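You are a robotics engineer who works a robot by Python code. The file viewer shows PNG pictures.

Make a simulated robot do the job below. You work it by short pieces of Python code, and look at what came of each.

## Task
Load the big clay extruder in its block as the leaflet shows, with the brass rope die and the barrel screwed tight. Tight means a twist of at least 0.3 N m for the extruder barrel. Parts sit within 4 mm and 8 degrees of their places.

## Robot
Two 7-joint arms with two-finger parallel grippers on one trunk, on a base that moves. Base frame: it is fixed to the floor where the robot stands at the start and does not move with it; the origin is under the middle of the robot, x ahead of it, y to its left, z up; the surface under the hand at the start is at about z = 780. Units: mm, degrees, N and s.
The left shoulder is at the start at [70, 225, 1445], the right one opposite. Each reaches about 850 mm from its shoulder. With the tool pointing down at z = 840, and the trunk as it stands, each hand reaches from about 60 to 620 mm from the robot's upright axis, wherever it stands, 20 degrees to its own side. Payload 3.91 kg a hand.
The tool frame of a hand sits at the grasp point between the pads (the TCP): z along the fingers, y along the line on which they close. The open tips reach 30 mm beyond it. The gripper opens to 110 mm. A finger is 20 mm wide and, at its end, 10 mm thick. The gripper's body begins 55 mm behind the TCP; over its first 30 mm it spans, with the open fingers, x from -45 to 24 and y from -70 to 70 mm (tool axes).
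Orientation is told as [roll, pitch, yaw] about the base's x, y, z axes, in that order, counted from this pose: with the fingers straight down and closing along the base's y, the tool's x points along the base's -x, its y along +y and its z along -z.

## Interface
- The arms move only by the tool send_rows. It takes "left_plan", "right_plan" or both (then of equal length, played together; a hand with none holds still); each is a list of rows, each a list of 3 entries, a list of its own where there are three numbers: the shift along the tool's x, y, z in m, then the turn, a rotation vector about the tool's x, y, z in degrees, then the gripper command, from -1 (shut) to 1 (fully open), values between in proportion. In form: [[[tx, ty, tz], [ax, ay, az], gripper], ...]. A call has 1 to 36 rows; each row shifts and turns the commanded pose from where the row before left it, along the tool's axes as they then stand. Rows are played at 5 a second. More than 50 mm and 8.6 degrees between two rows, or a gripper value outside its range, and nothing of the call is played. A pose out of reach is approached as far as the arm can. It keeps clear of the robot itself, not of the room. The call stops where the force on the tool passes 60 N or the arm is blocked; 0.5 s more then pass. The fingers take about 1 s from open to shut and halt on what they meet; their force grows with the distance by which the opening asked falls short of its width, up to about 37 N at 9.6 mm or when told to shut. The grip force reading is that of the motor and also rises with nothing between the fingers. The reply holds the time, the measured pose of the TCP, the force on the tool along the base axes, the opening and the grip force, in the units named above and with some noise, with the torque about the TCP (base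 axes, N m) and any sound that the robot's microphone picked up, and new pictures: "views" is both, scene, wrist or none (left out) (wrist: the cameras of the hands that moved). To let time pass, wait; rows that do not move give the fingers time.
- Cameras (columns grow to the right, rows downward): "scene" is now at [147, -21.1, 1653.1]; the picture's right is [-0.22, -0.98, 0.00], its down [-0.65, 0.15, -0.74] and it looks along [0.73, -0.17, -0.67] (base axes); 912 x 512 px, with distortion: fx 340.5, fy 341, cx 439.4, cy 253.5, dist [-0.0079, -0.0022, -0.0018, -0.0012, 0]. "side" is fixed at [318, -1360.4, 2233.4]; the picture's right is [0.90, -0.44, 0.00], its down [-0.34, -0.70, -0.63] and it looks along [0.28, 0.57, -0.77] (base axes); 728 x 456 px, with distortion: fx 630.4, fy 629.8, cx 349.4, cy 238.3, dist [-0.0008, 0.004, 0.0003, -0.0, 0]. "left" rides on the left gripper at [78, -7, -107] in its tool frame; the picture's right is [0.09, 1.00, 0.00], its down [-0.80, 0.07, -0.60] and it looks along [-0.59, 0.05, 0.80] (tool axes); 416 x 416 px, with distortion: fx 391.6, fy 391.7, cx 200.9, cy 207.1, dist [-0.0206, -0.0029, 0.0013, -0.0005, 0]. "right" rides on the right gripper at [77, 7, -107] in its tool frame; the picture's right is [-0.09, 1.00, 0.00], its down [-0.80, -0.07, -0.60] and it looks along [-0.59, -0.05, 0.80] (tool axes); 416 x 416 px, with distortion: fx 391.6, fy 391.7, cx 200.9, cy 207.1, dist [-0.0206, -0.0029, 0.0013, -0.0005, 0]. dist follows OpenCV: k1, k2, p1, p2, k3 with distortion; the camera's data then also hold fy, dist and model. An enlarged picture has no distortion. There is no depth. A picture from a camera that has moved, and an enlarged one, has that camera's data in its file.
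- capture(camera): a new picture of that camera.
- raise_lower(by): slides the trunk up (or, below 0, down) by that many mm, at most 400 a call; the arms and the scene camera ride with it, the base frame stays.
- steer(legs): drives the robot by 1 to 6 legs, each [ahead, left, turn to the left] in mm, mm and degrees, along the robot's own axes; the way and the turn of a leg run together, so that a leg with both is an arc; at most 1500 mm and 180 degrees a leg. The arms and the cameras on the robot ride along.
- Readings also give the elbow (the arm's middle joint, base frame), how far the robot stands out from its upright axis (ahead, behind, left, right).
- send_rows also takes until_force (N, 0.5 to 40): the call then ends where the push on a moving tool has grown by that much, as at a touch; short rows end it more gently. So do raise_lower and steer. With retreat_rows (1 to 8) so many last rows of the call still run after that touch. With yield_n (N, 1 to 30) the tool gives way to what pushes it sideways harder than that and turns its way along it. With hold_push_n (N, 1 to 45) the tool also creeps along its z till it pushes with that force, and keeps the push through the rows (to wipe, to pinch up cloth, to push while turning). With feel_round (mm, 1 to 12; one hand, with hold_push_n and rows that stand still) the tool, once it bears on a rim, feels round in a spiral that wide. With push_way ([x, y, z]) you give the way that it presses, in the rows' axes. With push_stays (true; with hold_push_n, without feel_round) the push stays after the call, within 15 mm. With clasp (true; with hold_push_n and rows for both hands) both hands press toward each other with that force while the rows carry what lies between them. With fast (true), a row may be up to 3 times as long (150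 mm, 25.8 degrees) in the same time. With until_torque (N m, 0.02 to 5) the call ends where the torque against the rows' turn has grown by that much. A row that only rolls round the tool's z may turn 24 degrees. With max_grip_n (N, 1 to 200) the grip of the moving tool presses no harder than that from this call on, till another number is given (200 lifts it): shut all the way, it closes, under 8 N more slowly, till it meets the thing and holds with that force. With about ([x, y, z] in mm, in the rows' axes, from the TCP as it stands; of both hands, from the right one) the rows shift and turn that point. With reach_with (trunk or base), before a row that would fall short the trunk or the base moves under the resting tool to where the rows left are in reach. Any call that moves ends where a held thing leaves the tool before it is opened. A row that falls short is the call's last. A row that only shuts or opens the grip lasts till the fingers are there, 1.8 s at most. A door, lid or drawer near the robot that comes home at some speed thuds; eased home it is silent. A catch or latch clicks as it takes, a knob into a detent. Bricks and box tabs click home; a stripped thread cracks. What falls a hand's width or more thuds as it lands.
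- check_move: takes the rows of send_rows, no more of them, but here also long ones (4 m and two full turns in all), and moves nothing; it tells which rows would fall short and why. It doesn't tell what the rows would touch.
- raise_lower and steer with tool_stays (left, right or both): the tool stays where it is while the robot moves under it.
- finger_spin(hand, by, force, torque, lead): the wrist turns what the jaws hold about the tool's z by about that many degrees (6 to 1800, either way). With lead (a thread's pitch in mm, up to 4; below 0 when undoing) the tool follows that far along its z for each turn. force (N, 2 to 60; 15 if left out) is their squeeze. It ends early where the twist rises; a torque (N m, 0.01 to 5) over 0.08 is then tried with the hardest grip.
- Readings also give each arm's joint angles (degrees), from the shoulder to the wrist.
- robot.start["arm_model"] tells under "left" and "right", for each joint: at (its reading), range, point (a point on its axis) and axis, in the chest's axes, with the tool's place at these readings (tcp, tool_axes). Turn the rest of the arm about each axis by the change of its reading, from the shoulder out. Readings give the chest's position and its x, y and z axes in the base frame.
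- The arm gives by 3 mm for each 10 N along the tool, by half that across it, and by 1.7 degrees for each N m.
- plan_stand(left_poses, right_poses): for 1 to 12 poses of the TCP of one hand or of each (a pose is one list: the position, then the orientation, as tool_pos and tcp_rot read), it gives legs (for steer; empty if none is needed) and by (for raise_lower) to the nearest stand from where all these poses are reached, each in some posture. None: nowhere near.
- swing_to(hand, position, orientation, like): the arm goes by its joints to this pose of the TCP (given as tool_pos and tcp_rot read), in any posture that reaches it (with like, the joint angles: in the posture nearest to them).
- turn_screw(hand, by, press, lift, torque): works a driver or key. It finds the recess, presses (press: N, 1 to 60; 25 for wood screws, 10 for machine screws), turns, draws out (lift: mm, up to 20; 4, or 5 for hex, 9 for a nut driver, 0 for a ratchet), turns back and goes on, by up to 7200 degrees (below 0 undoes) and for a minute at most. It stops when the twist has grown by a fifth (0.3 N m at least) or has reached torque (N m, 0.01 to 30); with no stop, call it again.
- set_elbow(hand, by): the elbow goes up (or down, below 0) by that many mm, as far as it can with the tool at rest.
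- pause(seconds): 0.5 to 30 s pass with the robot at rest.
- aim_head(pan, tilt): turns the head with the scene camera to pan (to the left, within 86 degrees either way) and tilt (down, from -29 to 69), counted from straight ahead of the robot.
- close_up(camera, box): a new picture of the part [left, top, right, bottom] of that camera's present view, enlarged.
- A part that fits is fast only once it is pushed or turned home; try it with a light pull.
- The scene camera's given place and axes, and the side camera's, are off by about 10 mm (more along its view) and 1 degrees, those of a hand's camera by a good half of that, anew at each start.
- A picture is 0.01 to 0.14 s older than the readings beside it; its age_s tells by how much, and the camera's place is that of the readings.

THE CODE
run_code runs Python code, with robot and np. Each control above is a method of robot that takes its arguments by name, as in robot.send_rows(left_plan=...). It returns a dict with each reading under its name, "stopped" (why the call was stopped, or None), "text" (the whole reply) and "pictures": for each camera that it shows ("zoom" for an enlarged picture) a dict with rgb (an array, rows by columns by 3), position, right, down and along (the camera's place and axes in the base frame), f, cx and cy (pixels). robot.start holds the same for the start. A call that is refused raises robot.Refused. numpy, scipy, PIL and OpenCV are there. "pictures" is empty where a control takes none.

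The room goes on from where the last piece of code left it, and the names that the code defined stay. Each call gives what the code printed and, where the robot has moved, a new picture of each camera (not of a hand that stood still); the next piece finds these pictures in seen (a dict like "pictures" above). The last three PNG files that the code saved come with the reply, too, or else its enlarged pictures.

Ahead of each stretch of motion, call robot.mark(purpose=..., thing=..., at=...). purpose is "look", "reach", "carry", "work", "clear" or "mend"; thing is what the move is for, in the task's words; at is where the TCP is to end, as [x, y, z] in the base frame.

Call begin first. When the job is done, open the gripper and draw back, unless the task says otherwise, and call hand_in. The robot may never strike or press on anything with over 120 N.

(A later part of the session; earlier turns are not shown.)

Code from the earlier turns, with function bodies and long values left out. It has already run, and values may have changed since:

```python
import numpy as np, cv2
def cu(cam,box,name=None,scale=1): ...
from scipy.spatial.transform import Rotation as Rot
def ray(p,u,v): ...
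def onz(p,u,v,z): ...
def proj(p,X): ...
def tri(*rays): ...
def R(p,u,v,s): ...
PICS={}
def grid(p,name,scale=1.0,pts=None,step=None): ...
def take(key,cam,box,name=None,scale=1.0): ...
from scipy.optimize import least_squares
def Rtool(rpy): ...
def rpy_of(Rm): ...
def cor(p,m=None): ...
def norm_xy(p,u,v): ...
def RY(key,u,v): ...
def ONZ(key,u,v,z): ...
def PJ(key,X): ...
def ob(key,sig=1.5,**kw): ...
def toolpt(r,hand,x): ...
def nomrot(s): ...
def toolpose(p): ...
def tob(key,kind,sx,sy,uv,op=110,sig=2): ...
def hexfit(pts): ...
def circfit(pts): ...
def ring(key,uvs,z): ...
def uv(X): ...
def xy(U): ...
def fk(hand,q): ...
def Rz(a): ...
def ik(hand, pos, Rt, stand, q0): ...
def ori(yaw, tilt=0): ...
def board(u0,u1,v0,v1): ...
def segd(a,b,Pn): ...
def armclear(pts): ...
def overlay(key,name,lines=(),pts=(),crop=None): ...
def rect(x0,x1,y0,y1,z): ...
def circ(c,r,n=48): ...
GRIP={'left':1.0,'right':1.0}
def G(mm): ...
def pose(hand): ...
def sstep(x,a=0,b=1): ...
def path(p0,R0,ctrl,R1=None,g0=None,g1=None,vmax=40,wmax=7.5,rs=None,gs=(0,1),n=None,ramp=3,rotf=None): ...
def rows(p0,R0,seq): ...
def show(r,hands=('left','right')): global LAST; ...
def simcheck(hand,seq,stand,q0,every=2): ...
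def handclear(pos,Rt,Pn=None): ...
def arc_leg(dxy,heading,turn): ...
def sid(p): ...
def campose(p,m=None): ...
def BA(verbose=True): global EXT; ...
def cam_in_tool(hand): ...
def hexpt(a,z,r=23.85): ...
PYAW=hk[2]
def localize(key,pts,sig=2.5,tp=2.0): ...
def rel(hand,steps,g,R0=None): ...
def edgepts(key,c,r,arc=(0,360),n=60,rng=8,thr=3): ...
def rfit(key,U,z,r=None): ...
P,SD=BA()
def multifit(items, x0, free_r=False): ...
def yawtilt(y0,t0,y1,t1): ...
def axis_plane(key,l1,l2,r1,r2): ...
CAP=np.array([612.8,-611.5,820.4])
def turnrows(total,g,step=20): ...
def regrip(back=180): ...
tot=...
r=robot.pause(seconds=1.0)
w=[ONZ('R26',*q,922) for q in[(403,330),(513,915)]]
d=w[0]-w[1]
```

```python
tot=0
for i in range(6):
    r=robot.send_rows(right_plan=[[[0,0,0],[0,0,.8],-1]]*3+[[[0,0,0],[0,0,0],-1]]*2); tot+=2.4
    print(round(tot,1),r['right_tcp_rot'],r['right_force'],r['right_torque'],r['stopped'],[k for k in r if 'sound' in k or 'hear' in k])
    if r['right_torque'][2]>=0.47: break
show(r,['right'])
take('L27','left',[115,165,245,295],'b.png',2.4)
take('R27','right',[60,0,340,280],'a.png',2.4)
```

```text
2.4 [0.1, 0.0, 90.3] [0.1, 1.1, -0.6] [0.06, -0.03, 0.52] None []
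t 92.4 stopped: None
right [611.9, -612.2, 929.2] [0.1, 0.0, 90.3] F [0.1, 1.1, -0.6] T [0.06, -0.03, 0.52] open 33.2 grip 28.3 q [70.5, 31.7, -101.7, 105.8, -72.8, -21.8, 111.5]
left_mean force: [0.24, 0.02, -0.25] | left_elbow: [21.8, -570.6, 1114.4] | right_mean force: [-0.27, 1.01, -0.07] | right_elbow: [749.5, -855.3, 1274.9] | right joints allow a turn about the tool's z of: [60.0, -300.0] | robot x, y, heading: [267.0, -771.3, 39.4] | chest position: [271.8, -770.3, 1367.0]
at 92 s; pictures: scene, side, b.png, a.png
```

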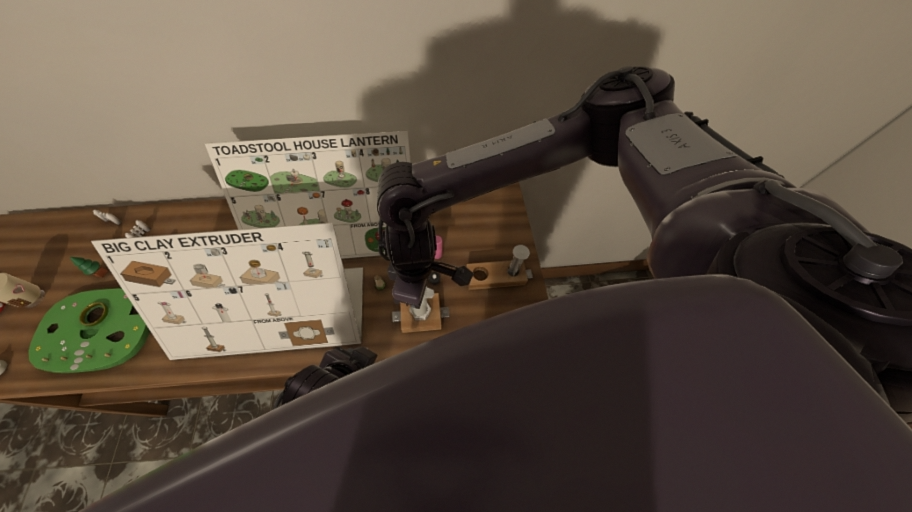

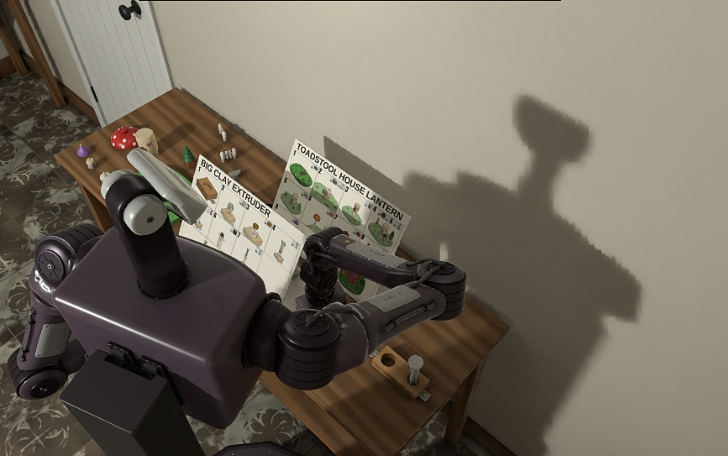

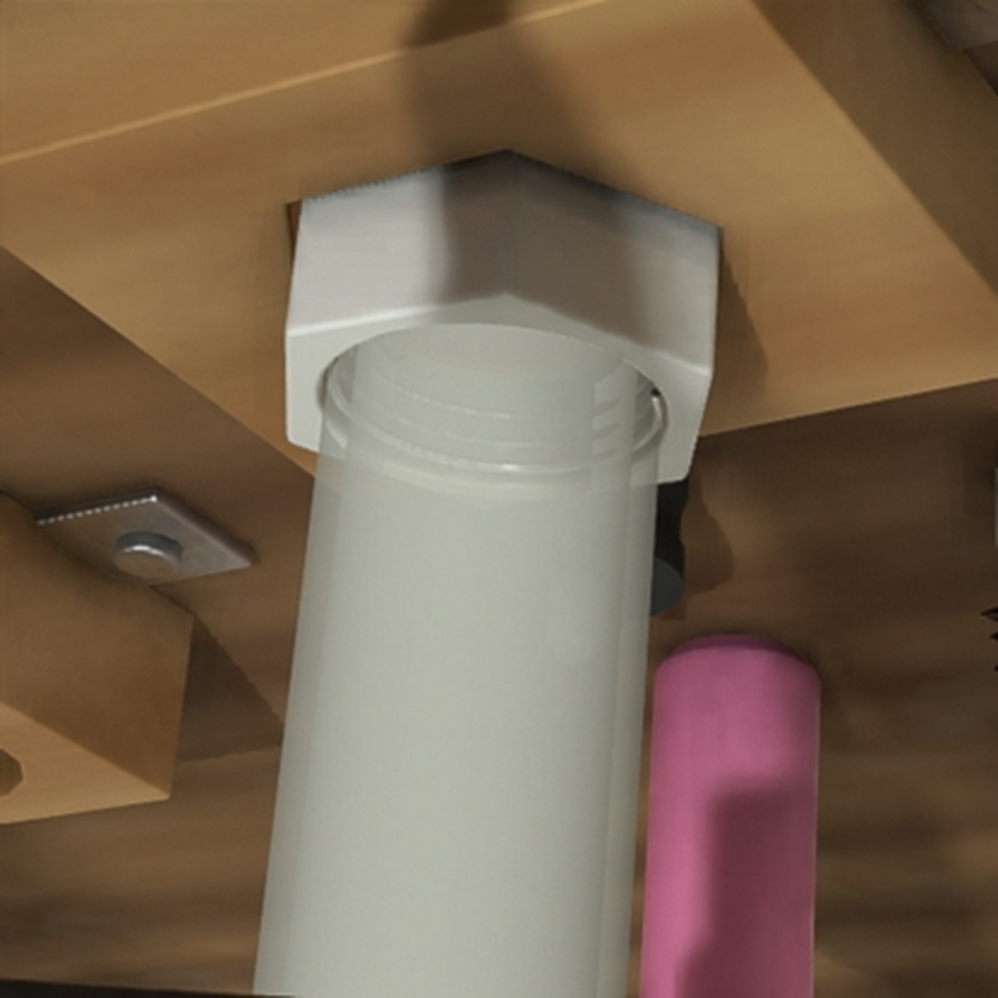

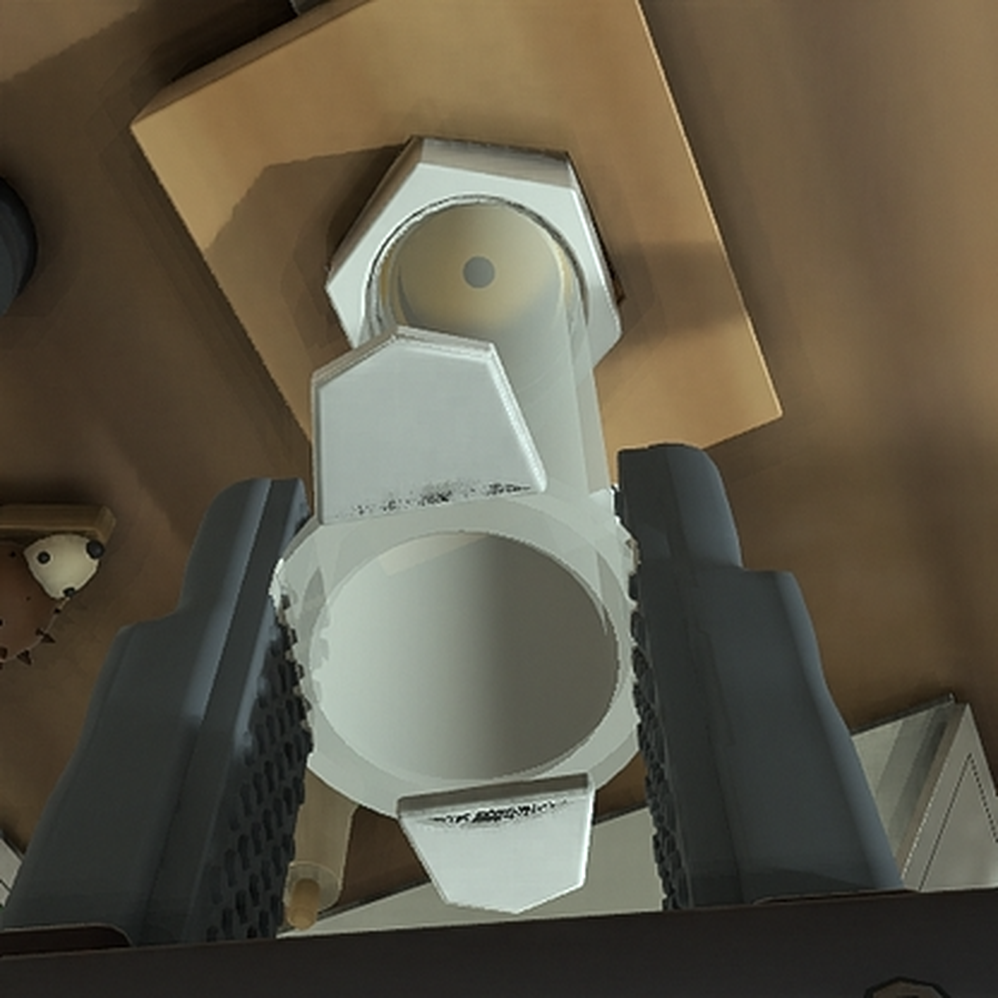

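```python
for i in range(2):
    r=robot.pause(seconds=0.5); print(r['right_tcp_rot'],r['right_torque'])
take('R28','right',[60,0,340,280],'a.png',2.4)
a=PICS['R27']['rgb'].astype(int);b=PICS['R28']['rgb'].astype(int)
def shift(k1,k2,box):
    x0,y0,x1,y1=[int(v/2.4) for v in box]; g=lambda k: cv2.cvtColor(PICS[k]['rgb'],cv2.COLOR_RGB2GRAY)[y0:y1,x0:x1].astype(np.float32)
    W=np.eye(2,3,dtype=np.float32); cv2.findTransformECC(g(k1),g(k2),W,cv2.MOTION_TRANSLATION); return W[:,2]*2.4
for k1,k2 in(('R25','R26'),('R26','R27'),('R27','R28')):
    print(k1,k2,'near wing',shift(k1,k2,(300,345,380,420)),'far wing',shift(k1,k2,(400,850,610,925)),'cap',shift(k1,k2,(590,290,640,380)))
```

```text
[0.2, -0.1, 90.2] [0.11, -0.04, 0.44]
[0.2, -0.1, 90.2] [0.09, -0.02, 0.42]
R25 R26 near wing [-0.49  0.19] far wing [0.89 0.51] cap [-0.99 -4.3 ]
R26 R27 near wing [-2.8   0.46] far wing [3.03 0.66] cap [ 0.94 -6.27]
R27 R28 near wing [-0.09  0.03] far wing [0.04 0.07] cap [ 0.03 -0.39]
at 93 s; pictures: scene, side, a.png
```

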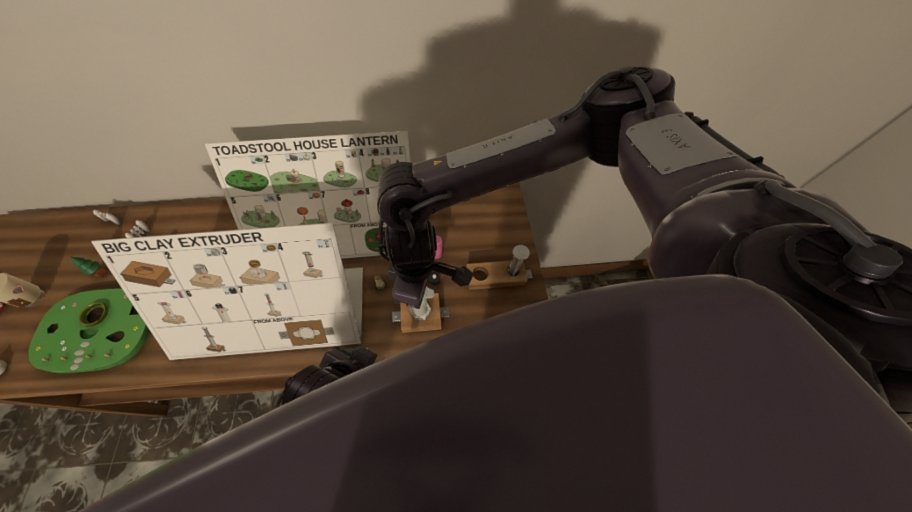

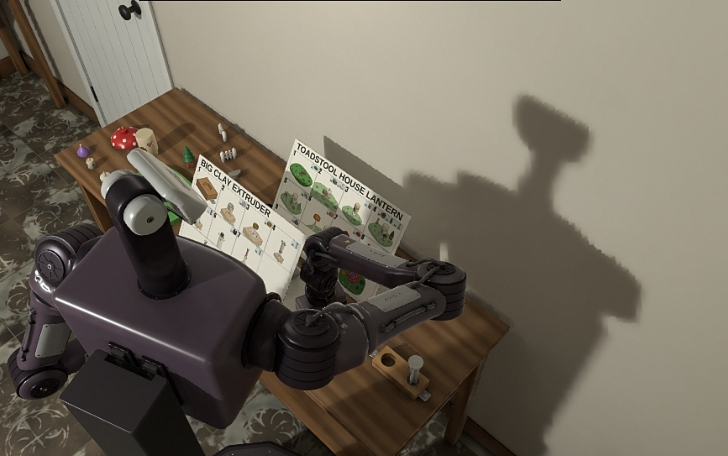

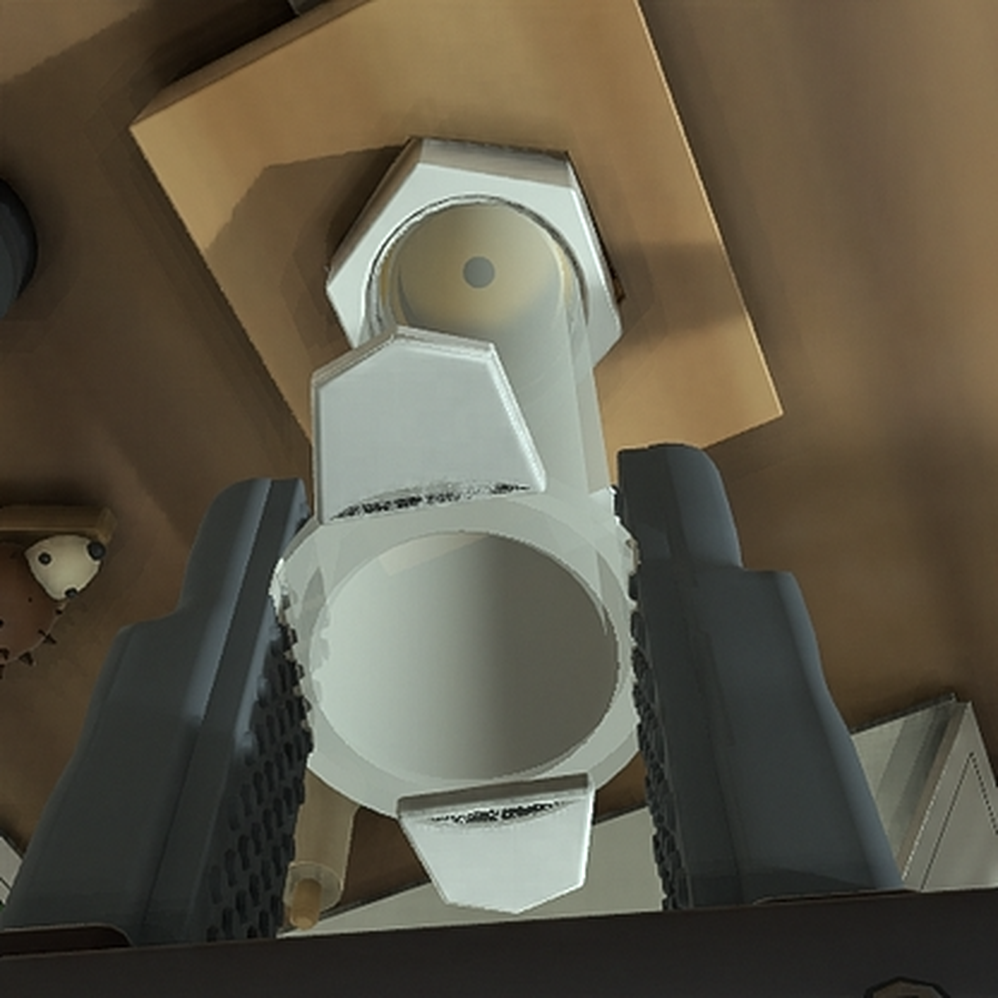

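```python
robot.mark(purpose="clear",thing="extruder barrel",at=[612,-612,970])
r=robot.send_rows(right_plan=[[[0,0,0],[0,0,-2.2],-1],[[0,0,0],[0,0,-2.2],-1],[[0,0,0],[0,0,0],G(52)]]); show(r,['right'])
take('L29','left',[115,165,245,295],'b.png',2.4)
pr,Rr=pose('right')
CLAY=P['clay'].copy(); Rcl=ori(100,0); pch=CLAY+[0,0,30+18]
s=path(pr,Rr,[pr+[0,0,35],pr+[0,0,55],(pr+pch)/2*[1,1,0]+[0,0,990],pch+[0,0,50],pch],Rcl,G(52),G(46),vmax=32)
for a,b,_ in s: print(np.round(uv(a)),handclear(a,b))
print(robot.check_move(right_plan=rows(pr,Rr,s))['text'])
```

```text
t 94.5 stopped: None
right [611.2, -612.7, 929.5] [0.2, -0.1, 93.6] F [0.2, -0.3, -0.2] T [-0.03, -0.02, 0.01] open 51.8 grip 0.0 q [70.8, 31.6, -101.9, 105.7, -72.7, -21.5, 108.1]
left_elbow: [21.8, -570.6, 1114.4] | right_elbow: [749.5, -855.1, 1274.3] | right joints allow a turn about the tool's z of: [70.0, -300.0] | robot x, y, heading: [267.0, -771.4, 39.4] | chest position: [271.7, -770.7, 1367.0]
[ 372. -783.  938.] [129, 126, 105, 196]
[ 372. -783.  955.] [132, 129, 107, 199]
[ 380. -785.  978.] [136, 132, 111, 202]
[ 407. -794.  986.] [139, 135, 113, 204]
[ 435. -803.  984.] [121, 137, 115, 206]
[ 463. -812.  979.] [98, 132, 117, 206]
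[ 489. -820.  969.] [76, 106, 120, 183]
[ 512. -828.  952.] [60, 82, 95, 162]
[ 524. -832.  930.] [54, 65, 75, 147]
[ 528. -833.  914.] [52, 56, 64, 139]
[ 528. -833.  906.] [51, 53, 60, 136]
every row is in reach
at 95 s; pictures: scene, right, side, b.png
```

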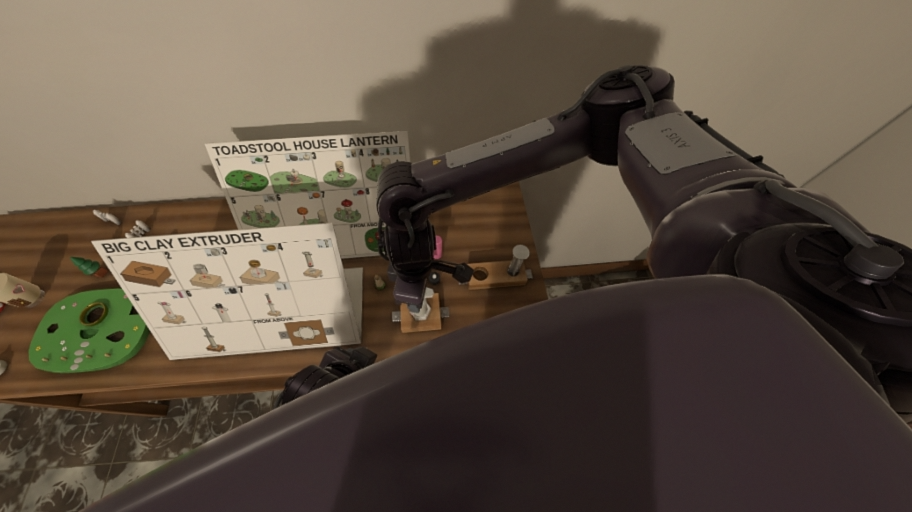

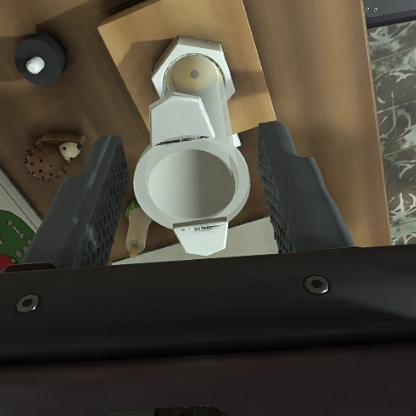

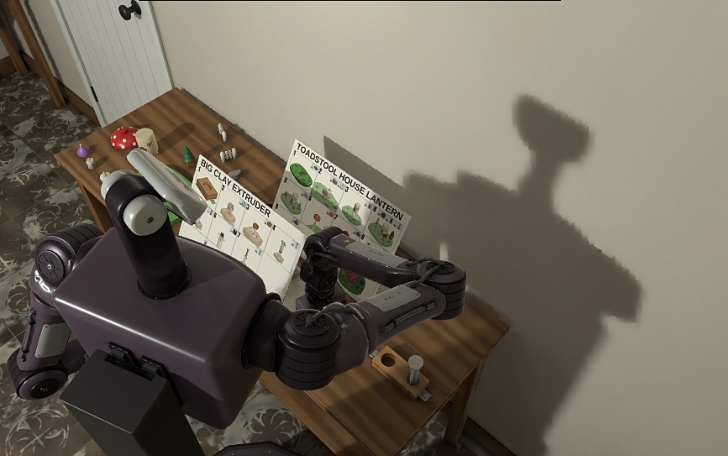

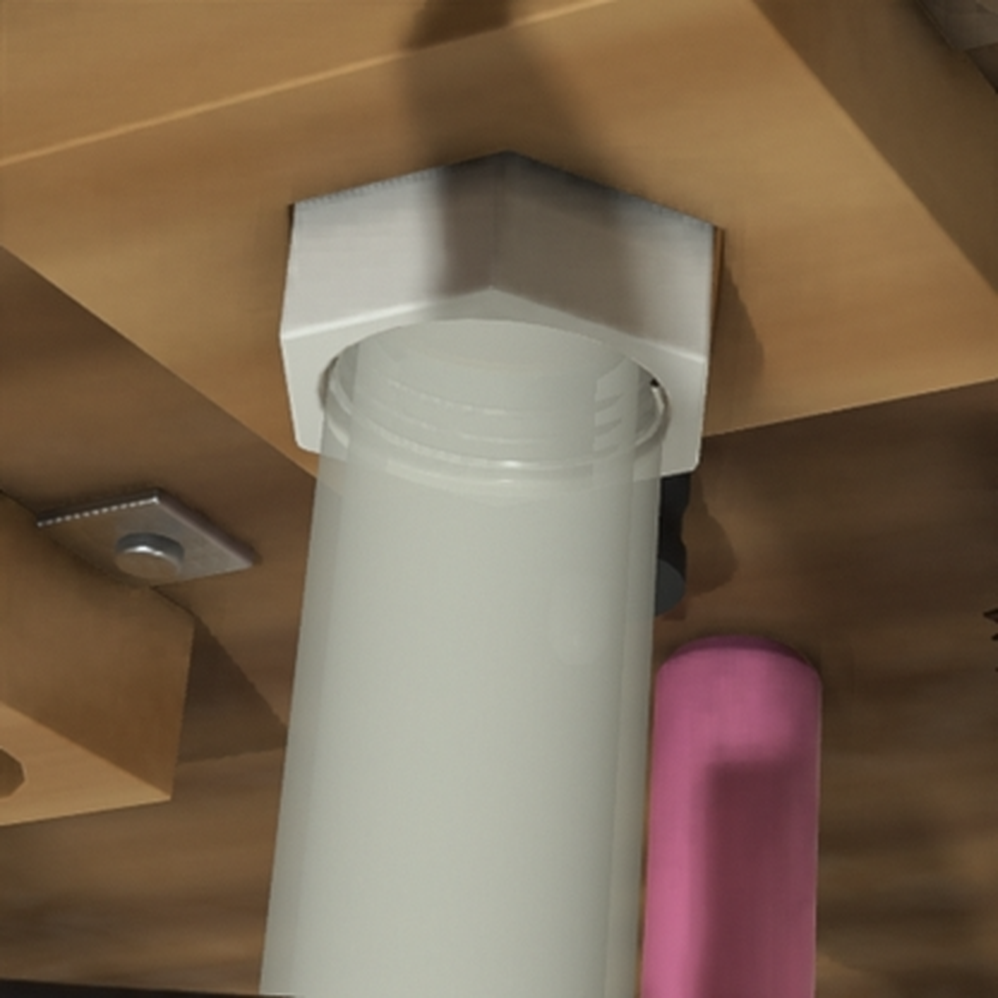

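```python
robot.mark(purpose="reach",thing="clay",at=(CLAY+[0,0,18]).round().tolist())
r=robot.send_rows(right_plan=rows(pr,Rr,s)); show(r,['right']); GRIP['right']=G(46)
o,Rt=pose('right'); print(pch,o,rpy_of(Rt))
take('R30','right',[100,0,300,200],'a.png',2.4)
take('S30','scene',[385,255,465,335],'b.png',1.4)
```

```text
t 98.0 stopped: None
right [774.1, -608.3, 905.0] [-0.2, -0.1, 99.8] F [0.1, 0.0, -0.4] T [-0.01, -0.01, 0.0] open 46.1 grip 0.0 q [80.5, 34.0, -113.5, 82.3, -60.2, -4.4, 78.3]
left_elbow: [20.3, -571.9, 1107.7] | right_elbow: [757.2, -859.8, 1312.1] | right joints allow a turn about the tool's z of: [100.0, -260.0] | robot x, y, heading: [267.0, -771.3, 39.4] | chest position: [272.3, -771.4, 1362.7]
[ 775.82 -608.81  905.57] [ 774.85 -609.58  904.54] [-0.3  -0.15 99.95]
at 98 s; pictures: scene, right, side, a.png, b.png
```

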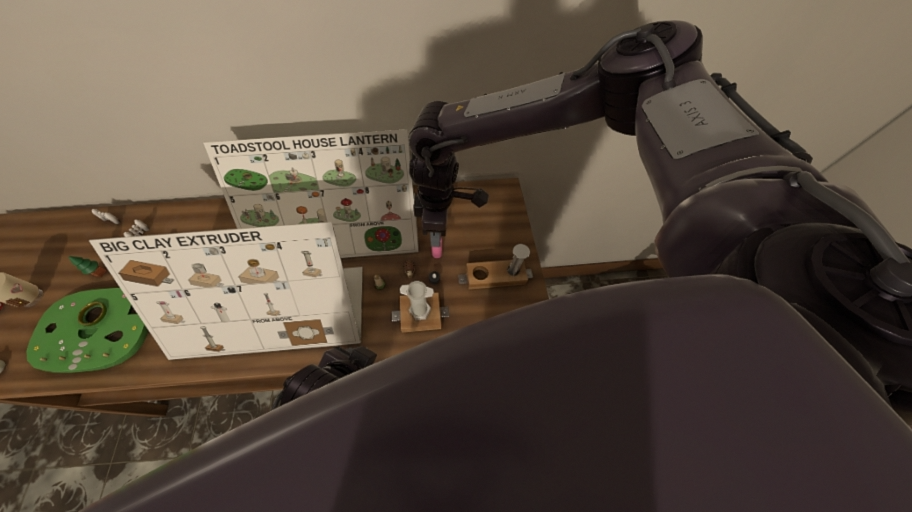

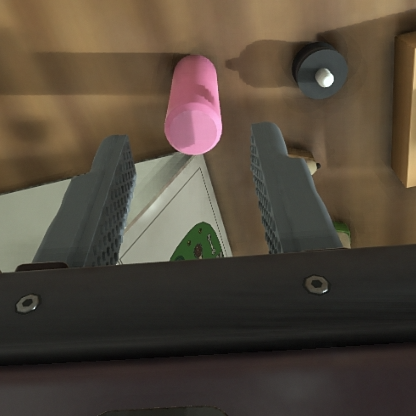

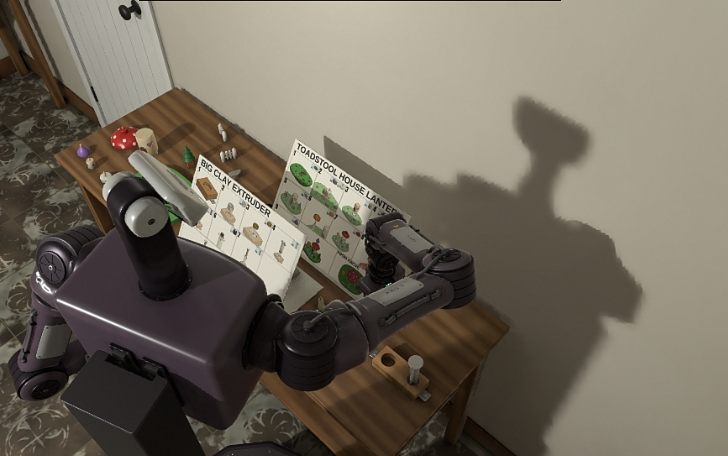

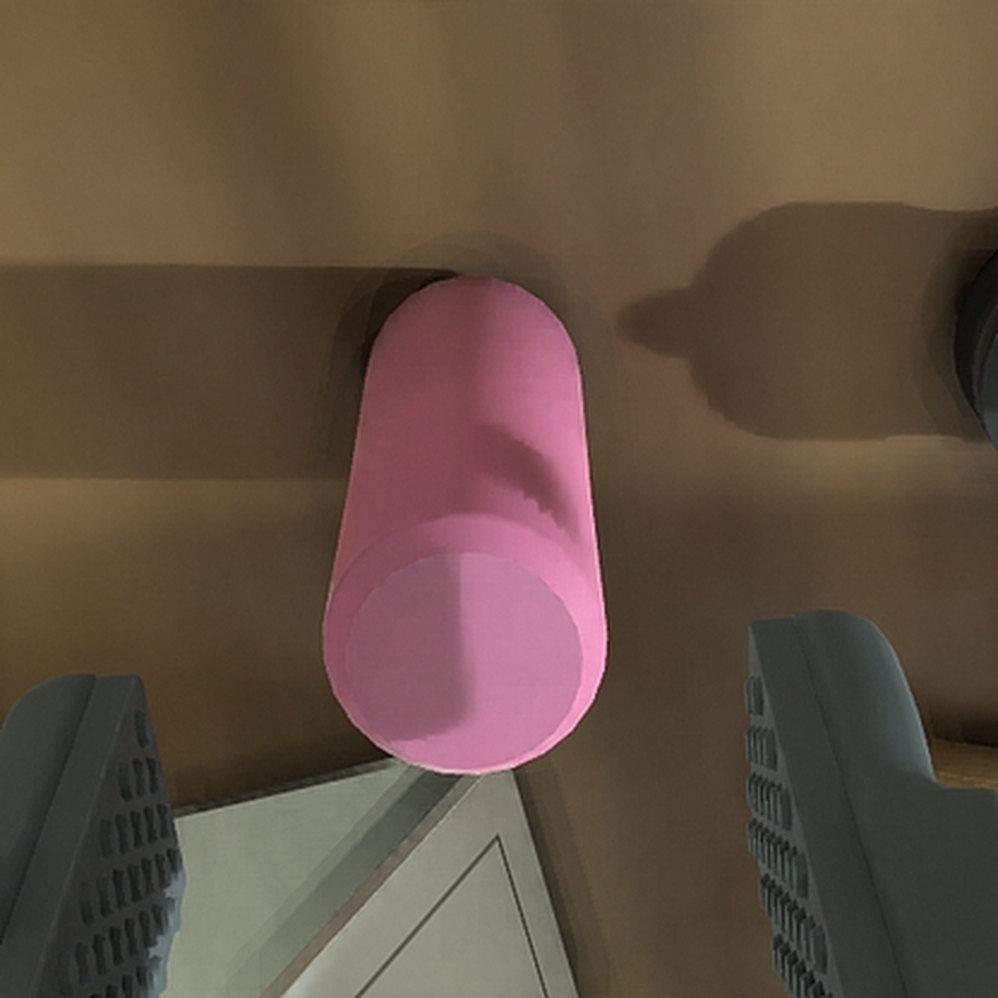

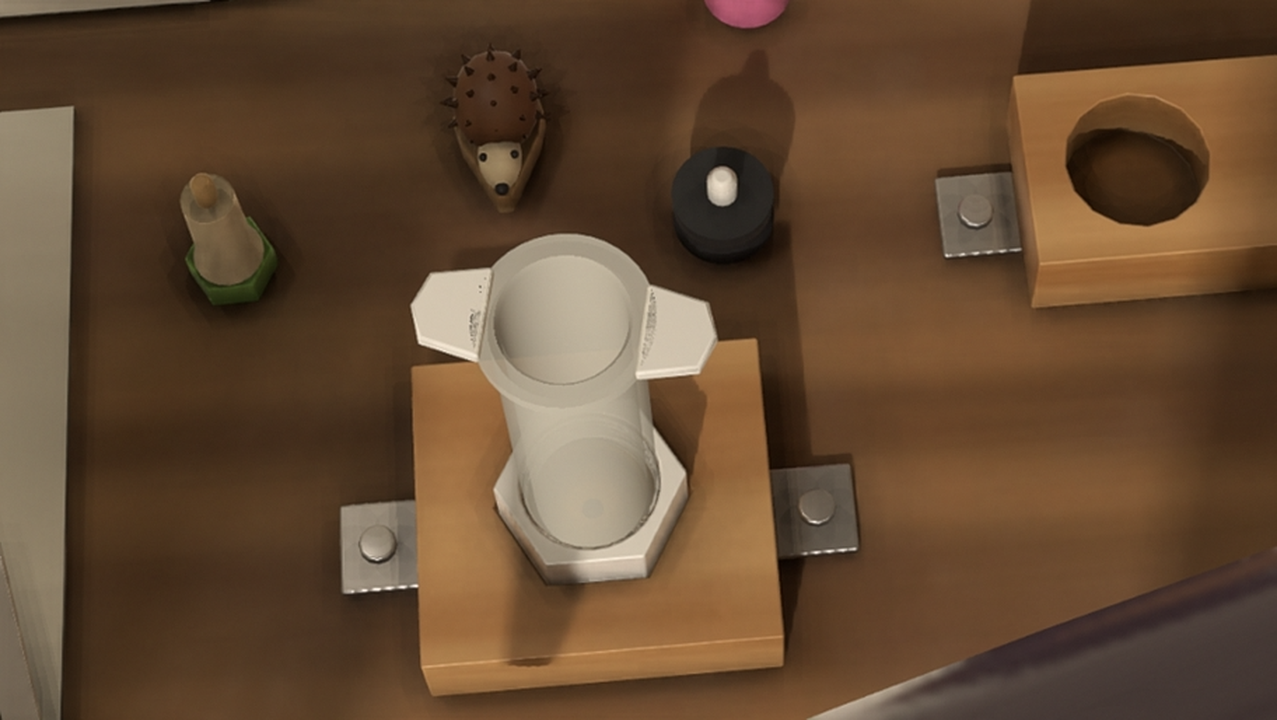

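```python
for z in(856,857.6,859):
    c,d=ring('R30',[(346,660),(582,660),(464,551),(465,769)],z); c2,d2=ring('R30',[(323,640),(607,640),(466,513),(400,760),(540,757)],z-2.3)
    print(z,c,d,c2,d2,'foot',ONZ('R30',476,277,783.2))
localize('S30',[('b4',(412,367)),('b1',(756,338)),('b2',(783,636)),('b3',(421,666))],sig=1.5)
for z in(921,923,925):
    print(z,ring('S30',[(495,320),(631,320),(563,256),(563,384)],z),ring('S30',[(490,272),(565,234),(560,407),(636,275),(490,372)],z))
c,d=ring('R30',[(346,660),(582,660),(464,551),(465,769)],857.6)
pr,Rr=toolpose(PICS['R30'])
pcg=np.array([c[0],c[1],857.6-13+30.5])
s=path(pr,Rr,[pcg+[0,0,12],pcg],Rcl,G(46),G(38),vmax=12,ramp=2); s.append((pcg,Rcl,-1))
r=robot.send_rows(right_plan=rows(pr,Rr,s),max_grip_n=10); show(r,['right']); GRIP['right']=-1
o,Rt=pose('right'); print(pcg,o,rpy_of(Rt))
take('R31','right',[100,20,300,220],'a.png',2.4)
```

```text
856 [ 774.54 -608.37] 20.829746264507047 [ 774.49 -608.62] 25.266345846820926 foot [ 775.33 -621.39  783.2 ]
857.6 [ 774.57 -609.14] 20.616237038337943 [ 774.52 -609.38] 25.011121205069504 foot [ 775.33 -621.39  783.2 ]
859 [ 774.59 -609.82] 20.4294164653575 [ 774.54 -610.04] 24.78779964350635 foot [ 775.33 -621.39  783.2 ]
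S30 shot [ 0.01  0.01  0.03 -0.01 -0.06  0.91] res [ 0.27 -0.46 -0.12  0.32 -0.99  0.49  0.84 -0.37]
921 (array([ 612.75, -610.94]), np.float64(30.06353683043169)) (array([ 612.62, -610.59]), np.float64(39.78047638679875))
923 (array([ 611.99, -611.29]), np.float64(29.967245697566533)) (array([ 611.85, -610.94]), np.float64(39.65306266440086))
925 (array([ 611.22, -611.64]), np.float64(29.870954564688812)) (array([ 611.08, -611.3 ]), np.float64(39.52564894195933))
t 101.1 stopped: None
right [774.7, -607.3, 875.6] [0.5, 0.1, 100.0] F [0.4, -0.1, 0.0] T [0.03, -0.04, 0.01] open 24.9 grip 7.8 q [77.6, 30.9, -115.4, 76.7, -57.0, -3.1, 76.6]
left_elbow: [19.8, -570.2, 1110.4] | right_elbow: [755.8, -843.7, 1301.4] | right joints allow a turn about the tool's z of: [110.0, -260.0] | robot x, y, heading: [267.0, -771.3, 39.4] | chest position: [271.2, -769.8, 1364.1]
[ 774.57 -609.14  875.1 ] [ 776.52 -607.65  875.4 ] [ 0.41  0.04 99.85]
at 101 s; pictures: scene, right, side, a.png
```

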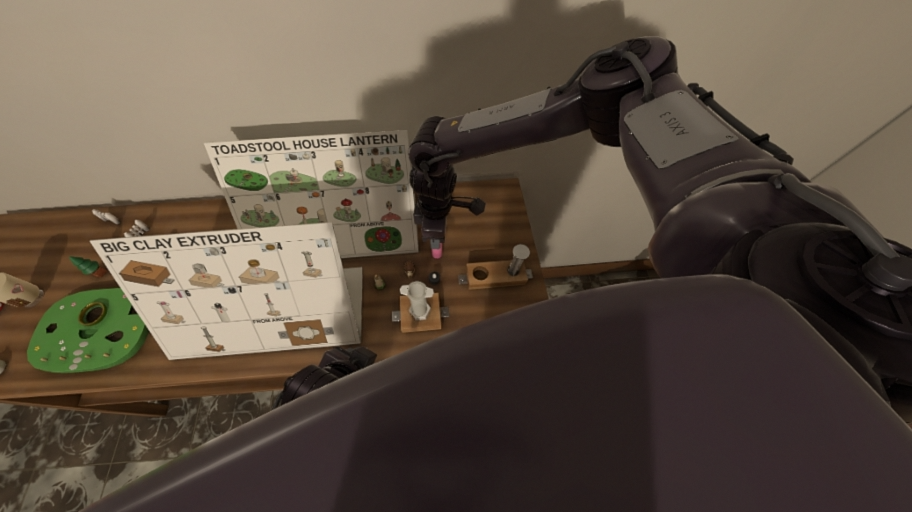

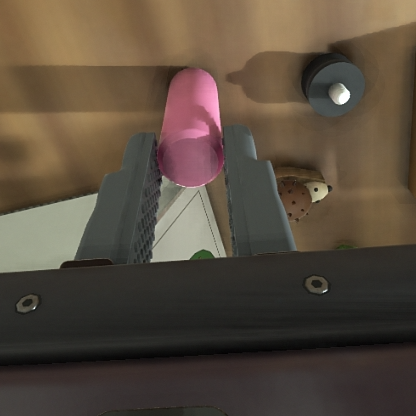

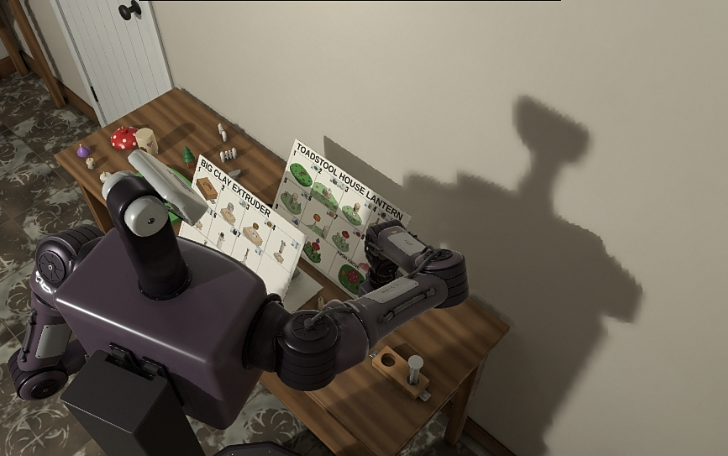

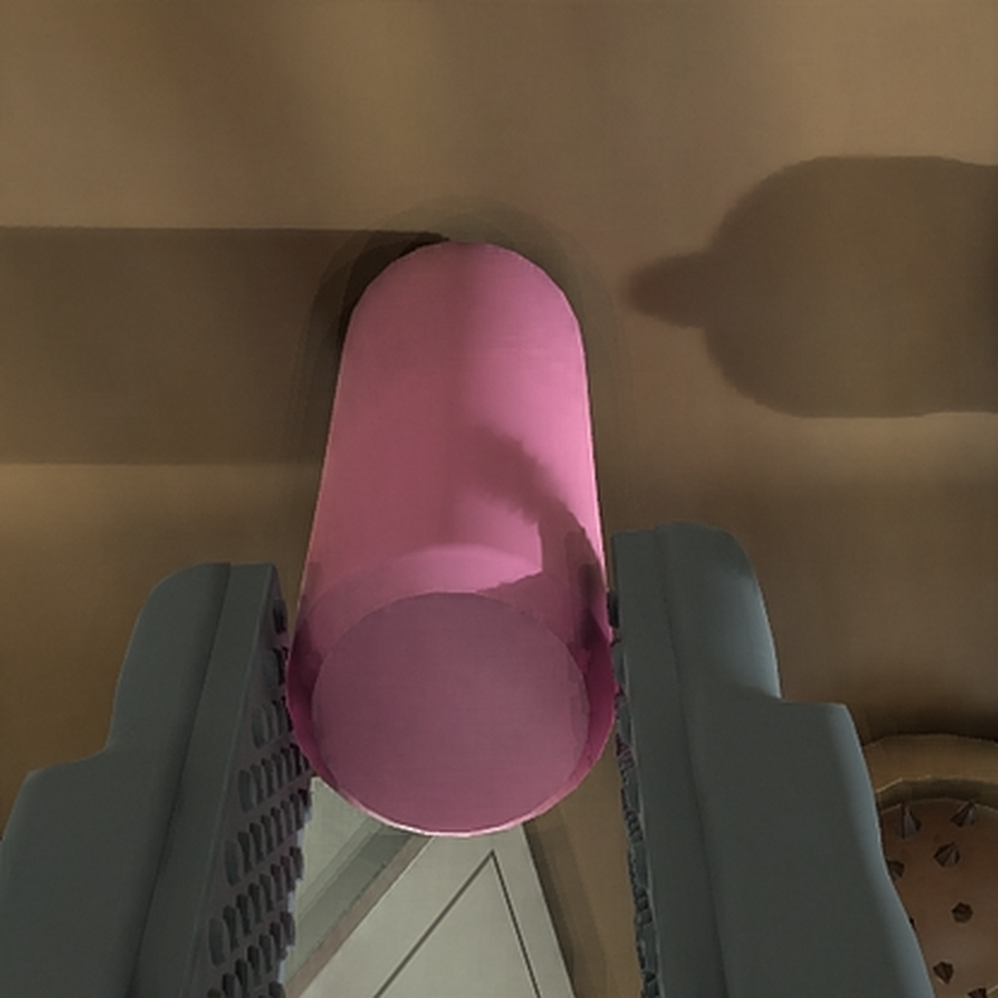

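```python
o31,R31=toolpose(PICS['R31'])
c,d=ring('R31',[(312,712),(589,712),(452,591),(452,831)],857.6); print(c,d,R31.T@(np.r_[c,857.6]-o31))
CLAY_T=R31.T@(np.r_[c,781.]-o31); CL_UP=R31.T@np.array([0,0,1.]); print(CLAY_T,CL_UP)
print(LAST['trunk travel left (down, up)'])
up=min(80,LAST['trunk travel left (down, up)'][1])
MOUTH=np.array([612.4,-611.2,922.])
Rcp=Rot.from_rotvec(np.cross(R31@CL_UP,[0,0,1])).as_matrix()@R31
pcp=MOUTH+[0,0,7]-Rcp@CLAY_T
robot.mark(purpose="carry",thing="clay",at=(pcp-[0,0,68]).round().tolist())
r=robot.raise_lower(by=float(up)); show(r)
pr,Rr=pose('right')
s=path(pr,Rr,[pr+[0,0,50],(pr*.6+pcp*.4)*[1,1,0]+[0,0,1045],pcp+[0,0,22],pcp],Rcp,-1,None,vmax=30)
for a,b,_ in s: print(np.round(uv(a)),handclear(a,b))
ck=robot.check_move(right_plan=rows(pr,Rr,s))['text']; print(ck)
if ck.startswith('every row') and r['right_opening']>22:
    r=robot.send_rows(right_plan=rows(pr,Rr,s)); show(r,['right'])
    o,Rt=pose('right'); print(pcp,o,rpy_of(Rt))
    take('R32','right',[115,0,275,160],'a.png',2.4)
    take('L32','left',[105,165,245,305],'b.png',2.4)
    take('S32','scene',[390,280,460,340],'c.png',1.4)
```

```text
[ 776.65 -609.01] 20.483213887298312 [ 1.35 -0.01 17.8 ]
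[ 1.3  -0.56 94.4 ] [ 0.    0.01 -1.  ]
[-861.0, 79.0]
t 102.6 stopped: None
left [456.0, -570.8, 979.1] [-0.1, -24.9, -13.3] F [0.2, 0.1, -0.3] T [-0.02, -0.02, -0.01] open 80.0 grip 0.1 q [-31.4, 19.0, -27.6, 123.1, -17.9, -62.1, -1.9]
right [776.7, -607.9, 953.2] [0.6, 0.1, 100.0] F [-0.8, 0.6, -0.1] T [0.01, 0.02, -0.02] open 24.9 grip 7.2 q [77.2, 30.9, -115.2, 76.4, -56.8, -3.3, 76.3]
left_elbow: [20.3, -569.1, 1189.6] | right_elbow: [753.9, -844.3, 1374.2] | robot x, y, heading: [267.0, -771.3, 39.4] | chest position: [272.8, -770.7, 1445.1]
[ 529. -832.  962.] [57, 74, 86, 155]
[ 526. -831.  979.] [62, 83, 96, 163]
[ 515. -827. 1001.] [73, 100, 116, 178]
[ 494. -820. 1020.] [93, 125, 131, 200]
[ 469. -811. 1032.] [117, 148, 131, 220]
[ 441. -802. 1039.] [141, 146, 131, 218]
[ 414. -793. 1042.] [144, 142, 128, 215]
[ 390. -785. 1039.] [140, 138, 123, 212]
[ 376. -780. 1031.] [137, 133, 119, 209]
[ 374. -779. 1023.] [136, 130, 115, 206]
every row is in reach
t 105.1 stopped: None
right [610.4, -609.7, 1022.1] [0.0, 0.3, 100.0] F [0.1, 0.0, -0.7] T [0.04, 0.0, -0.01] open 24.9 grip 6.9 q [81.1, 29.0, -111.1, 108.7, -68.3, -15.4, 107.6]
left_elbow: [20.7, -572.7, 1189.6] | right_elbow: [756.0, -833.7, 1395.6] | right joints allow a turn about the tool's z of: [70.0, -290.0] | robot x, y, heading: [267.0, -771.3, 39.4] | chest position: [272.6, -770.4, 1443.0]
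[ 612.28 -609.83 1023.4 ] [ 609.21 -610.21 1023.39] [ 0.01  0.08 99.98]
at 105 s; pictures: scene, right, left, side, a.png, b.png, c.png
```

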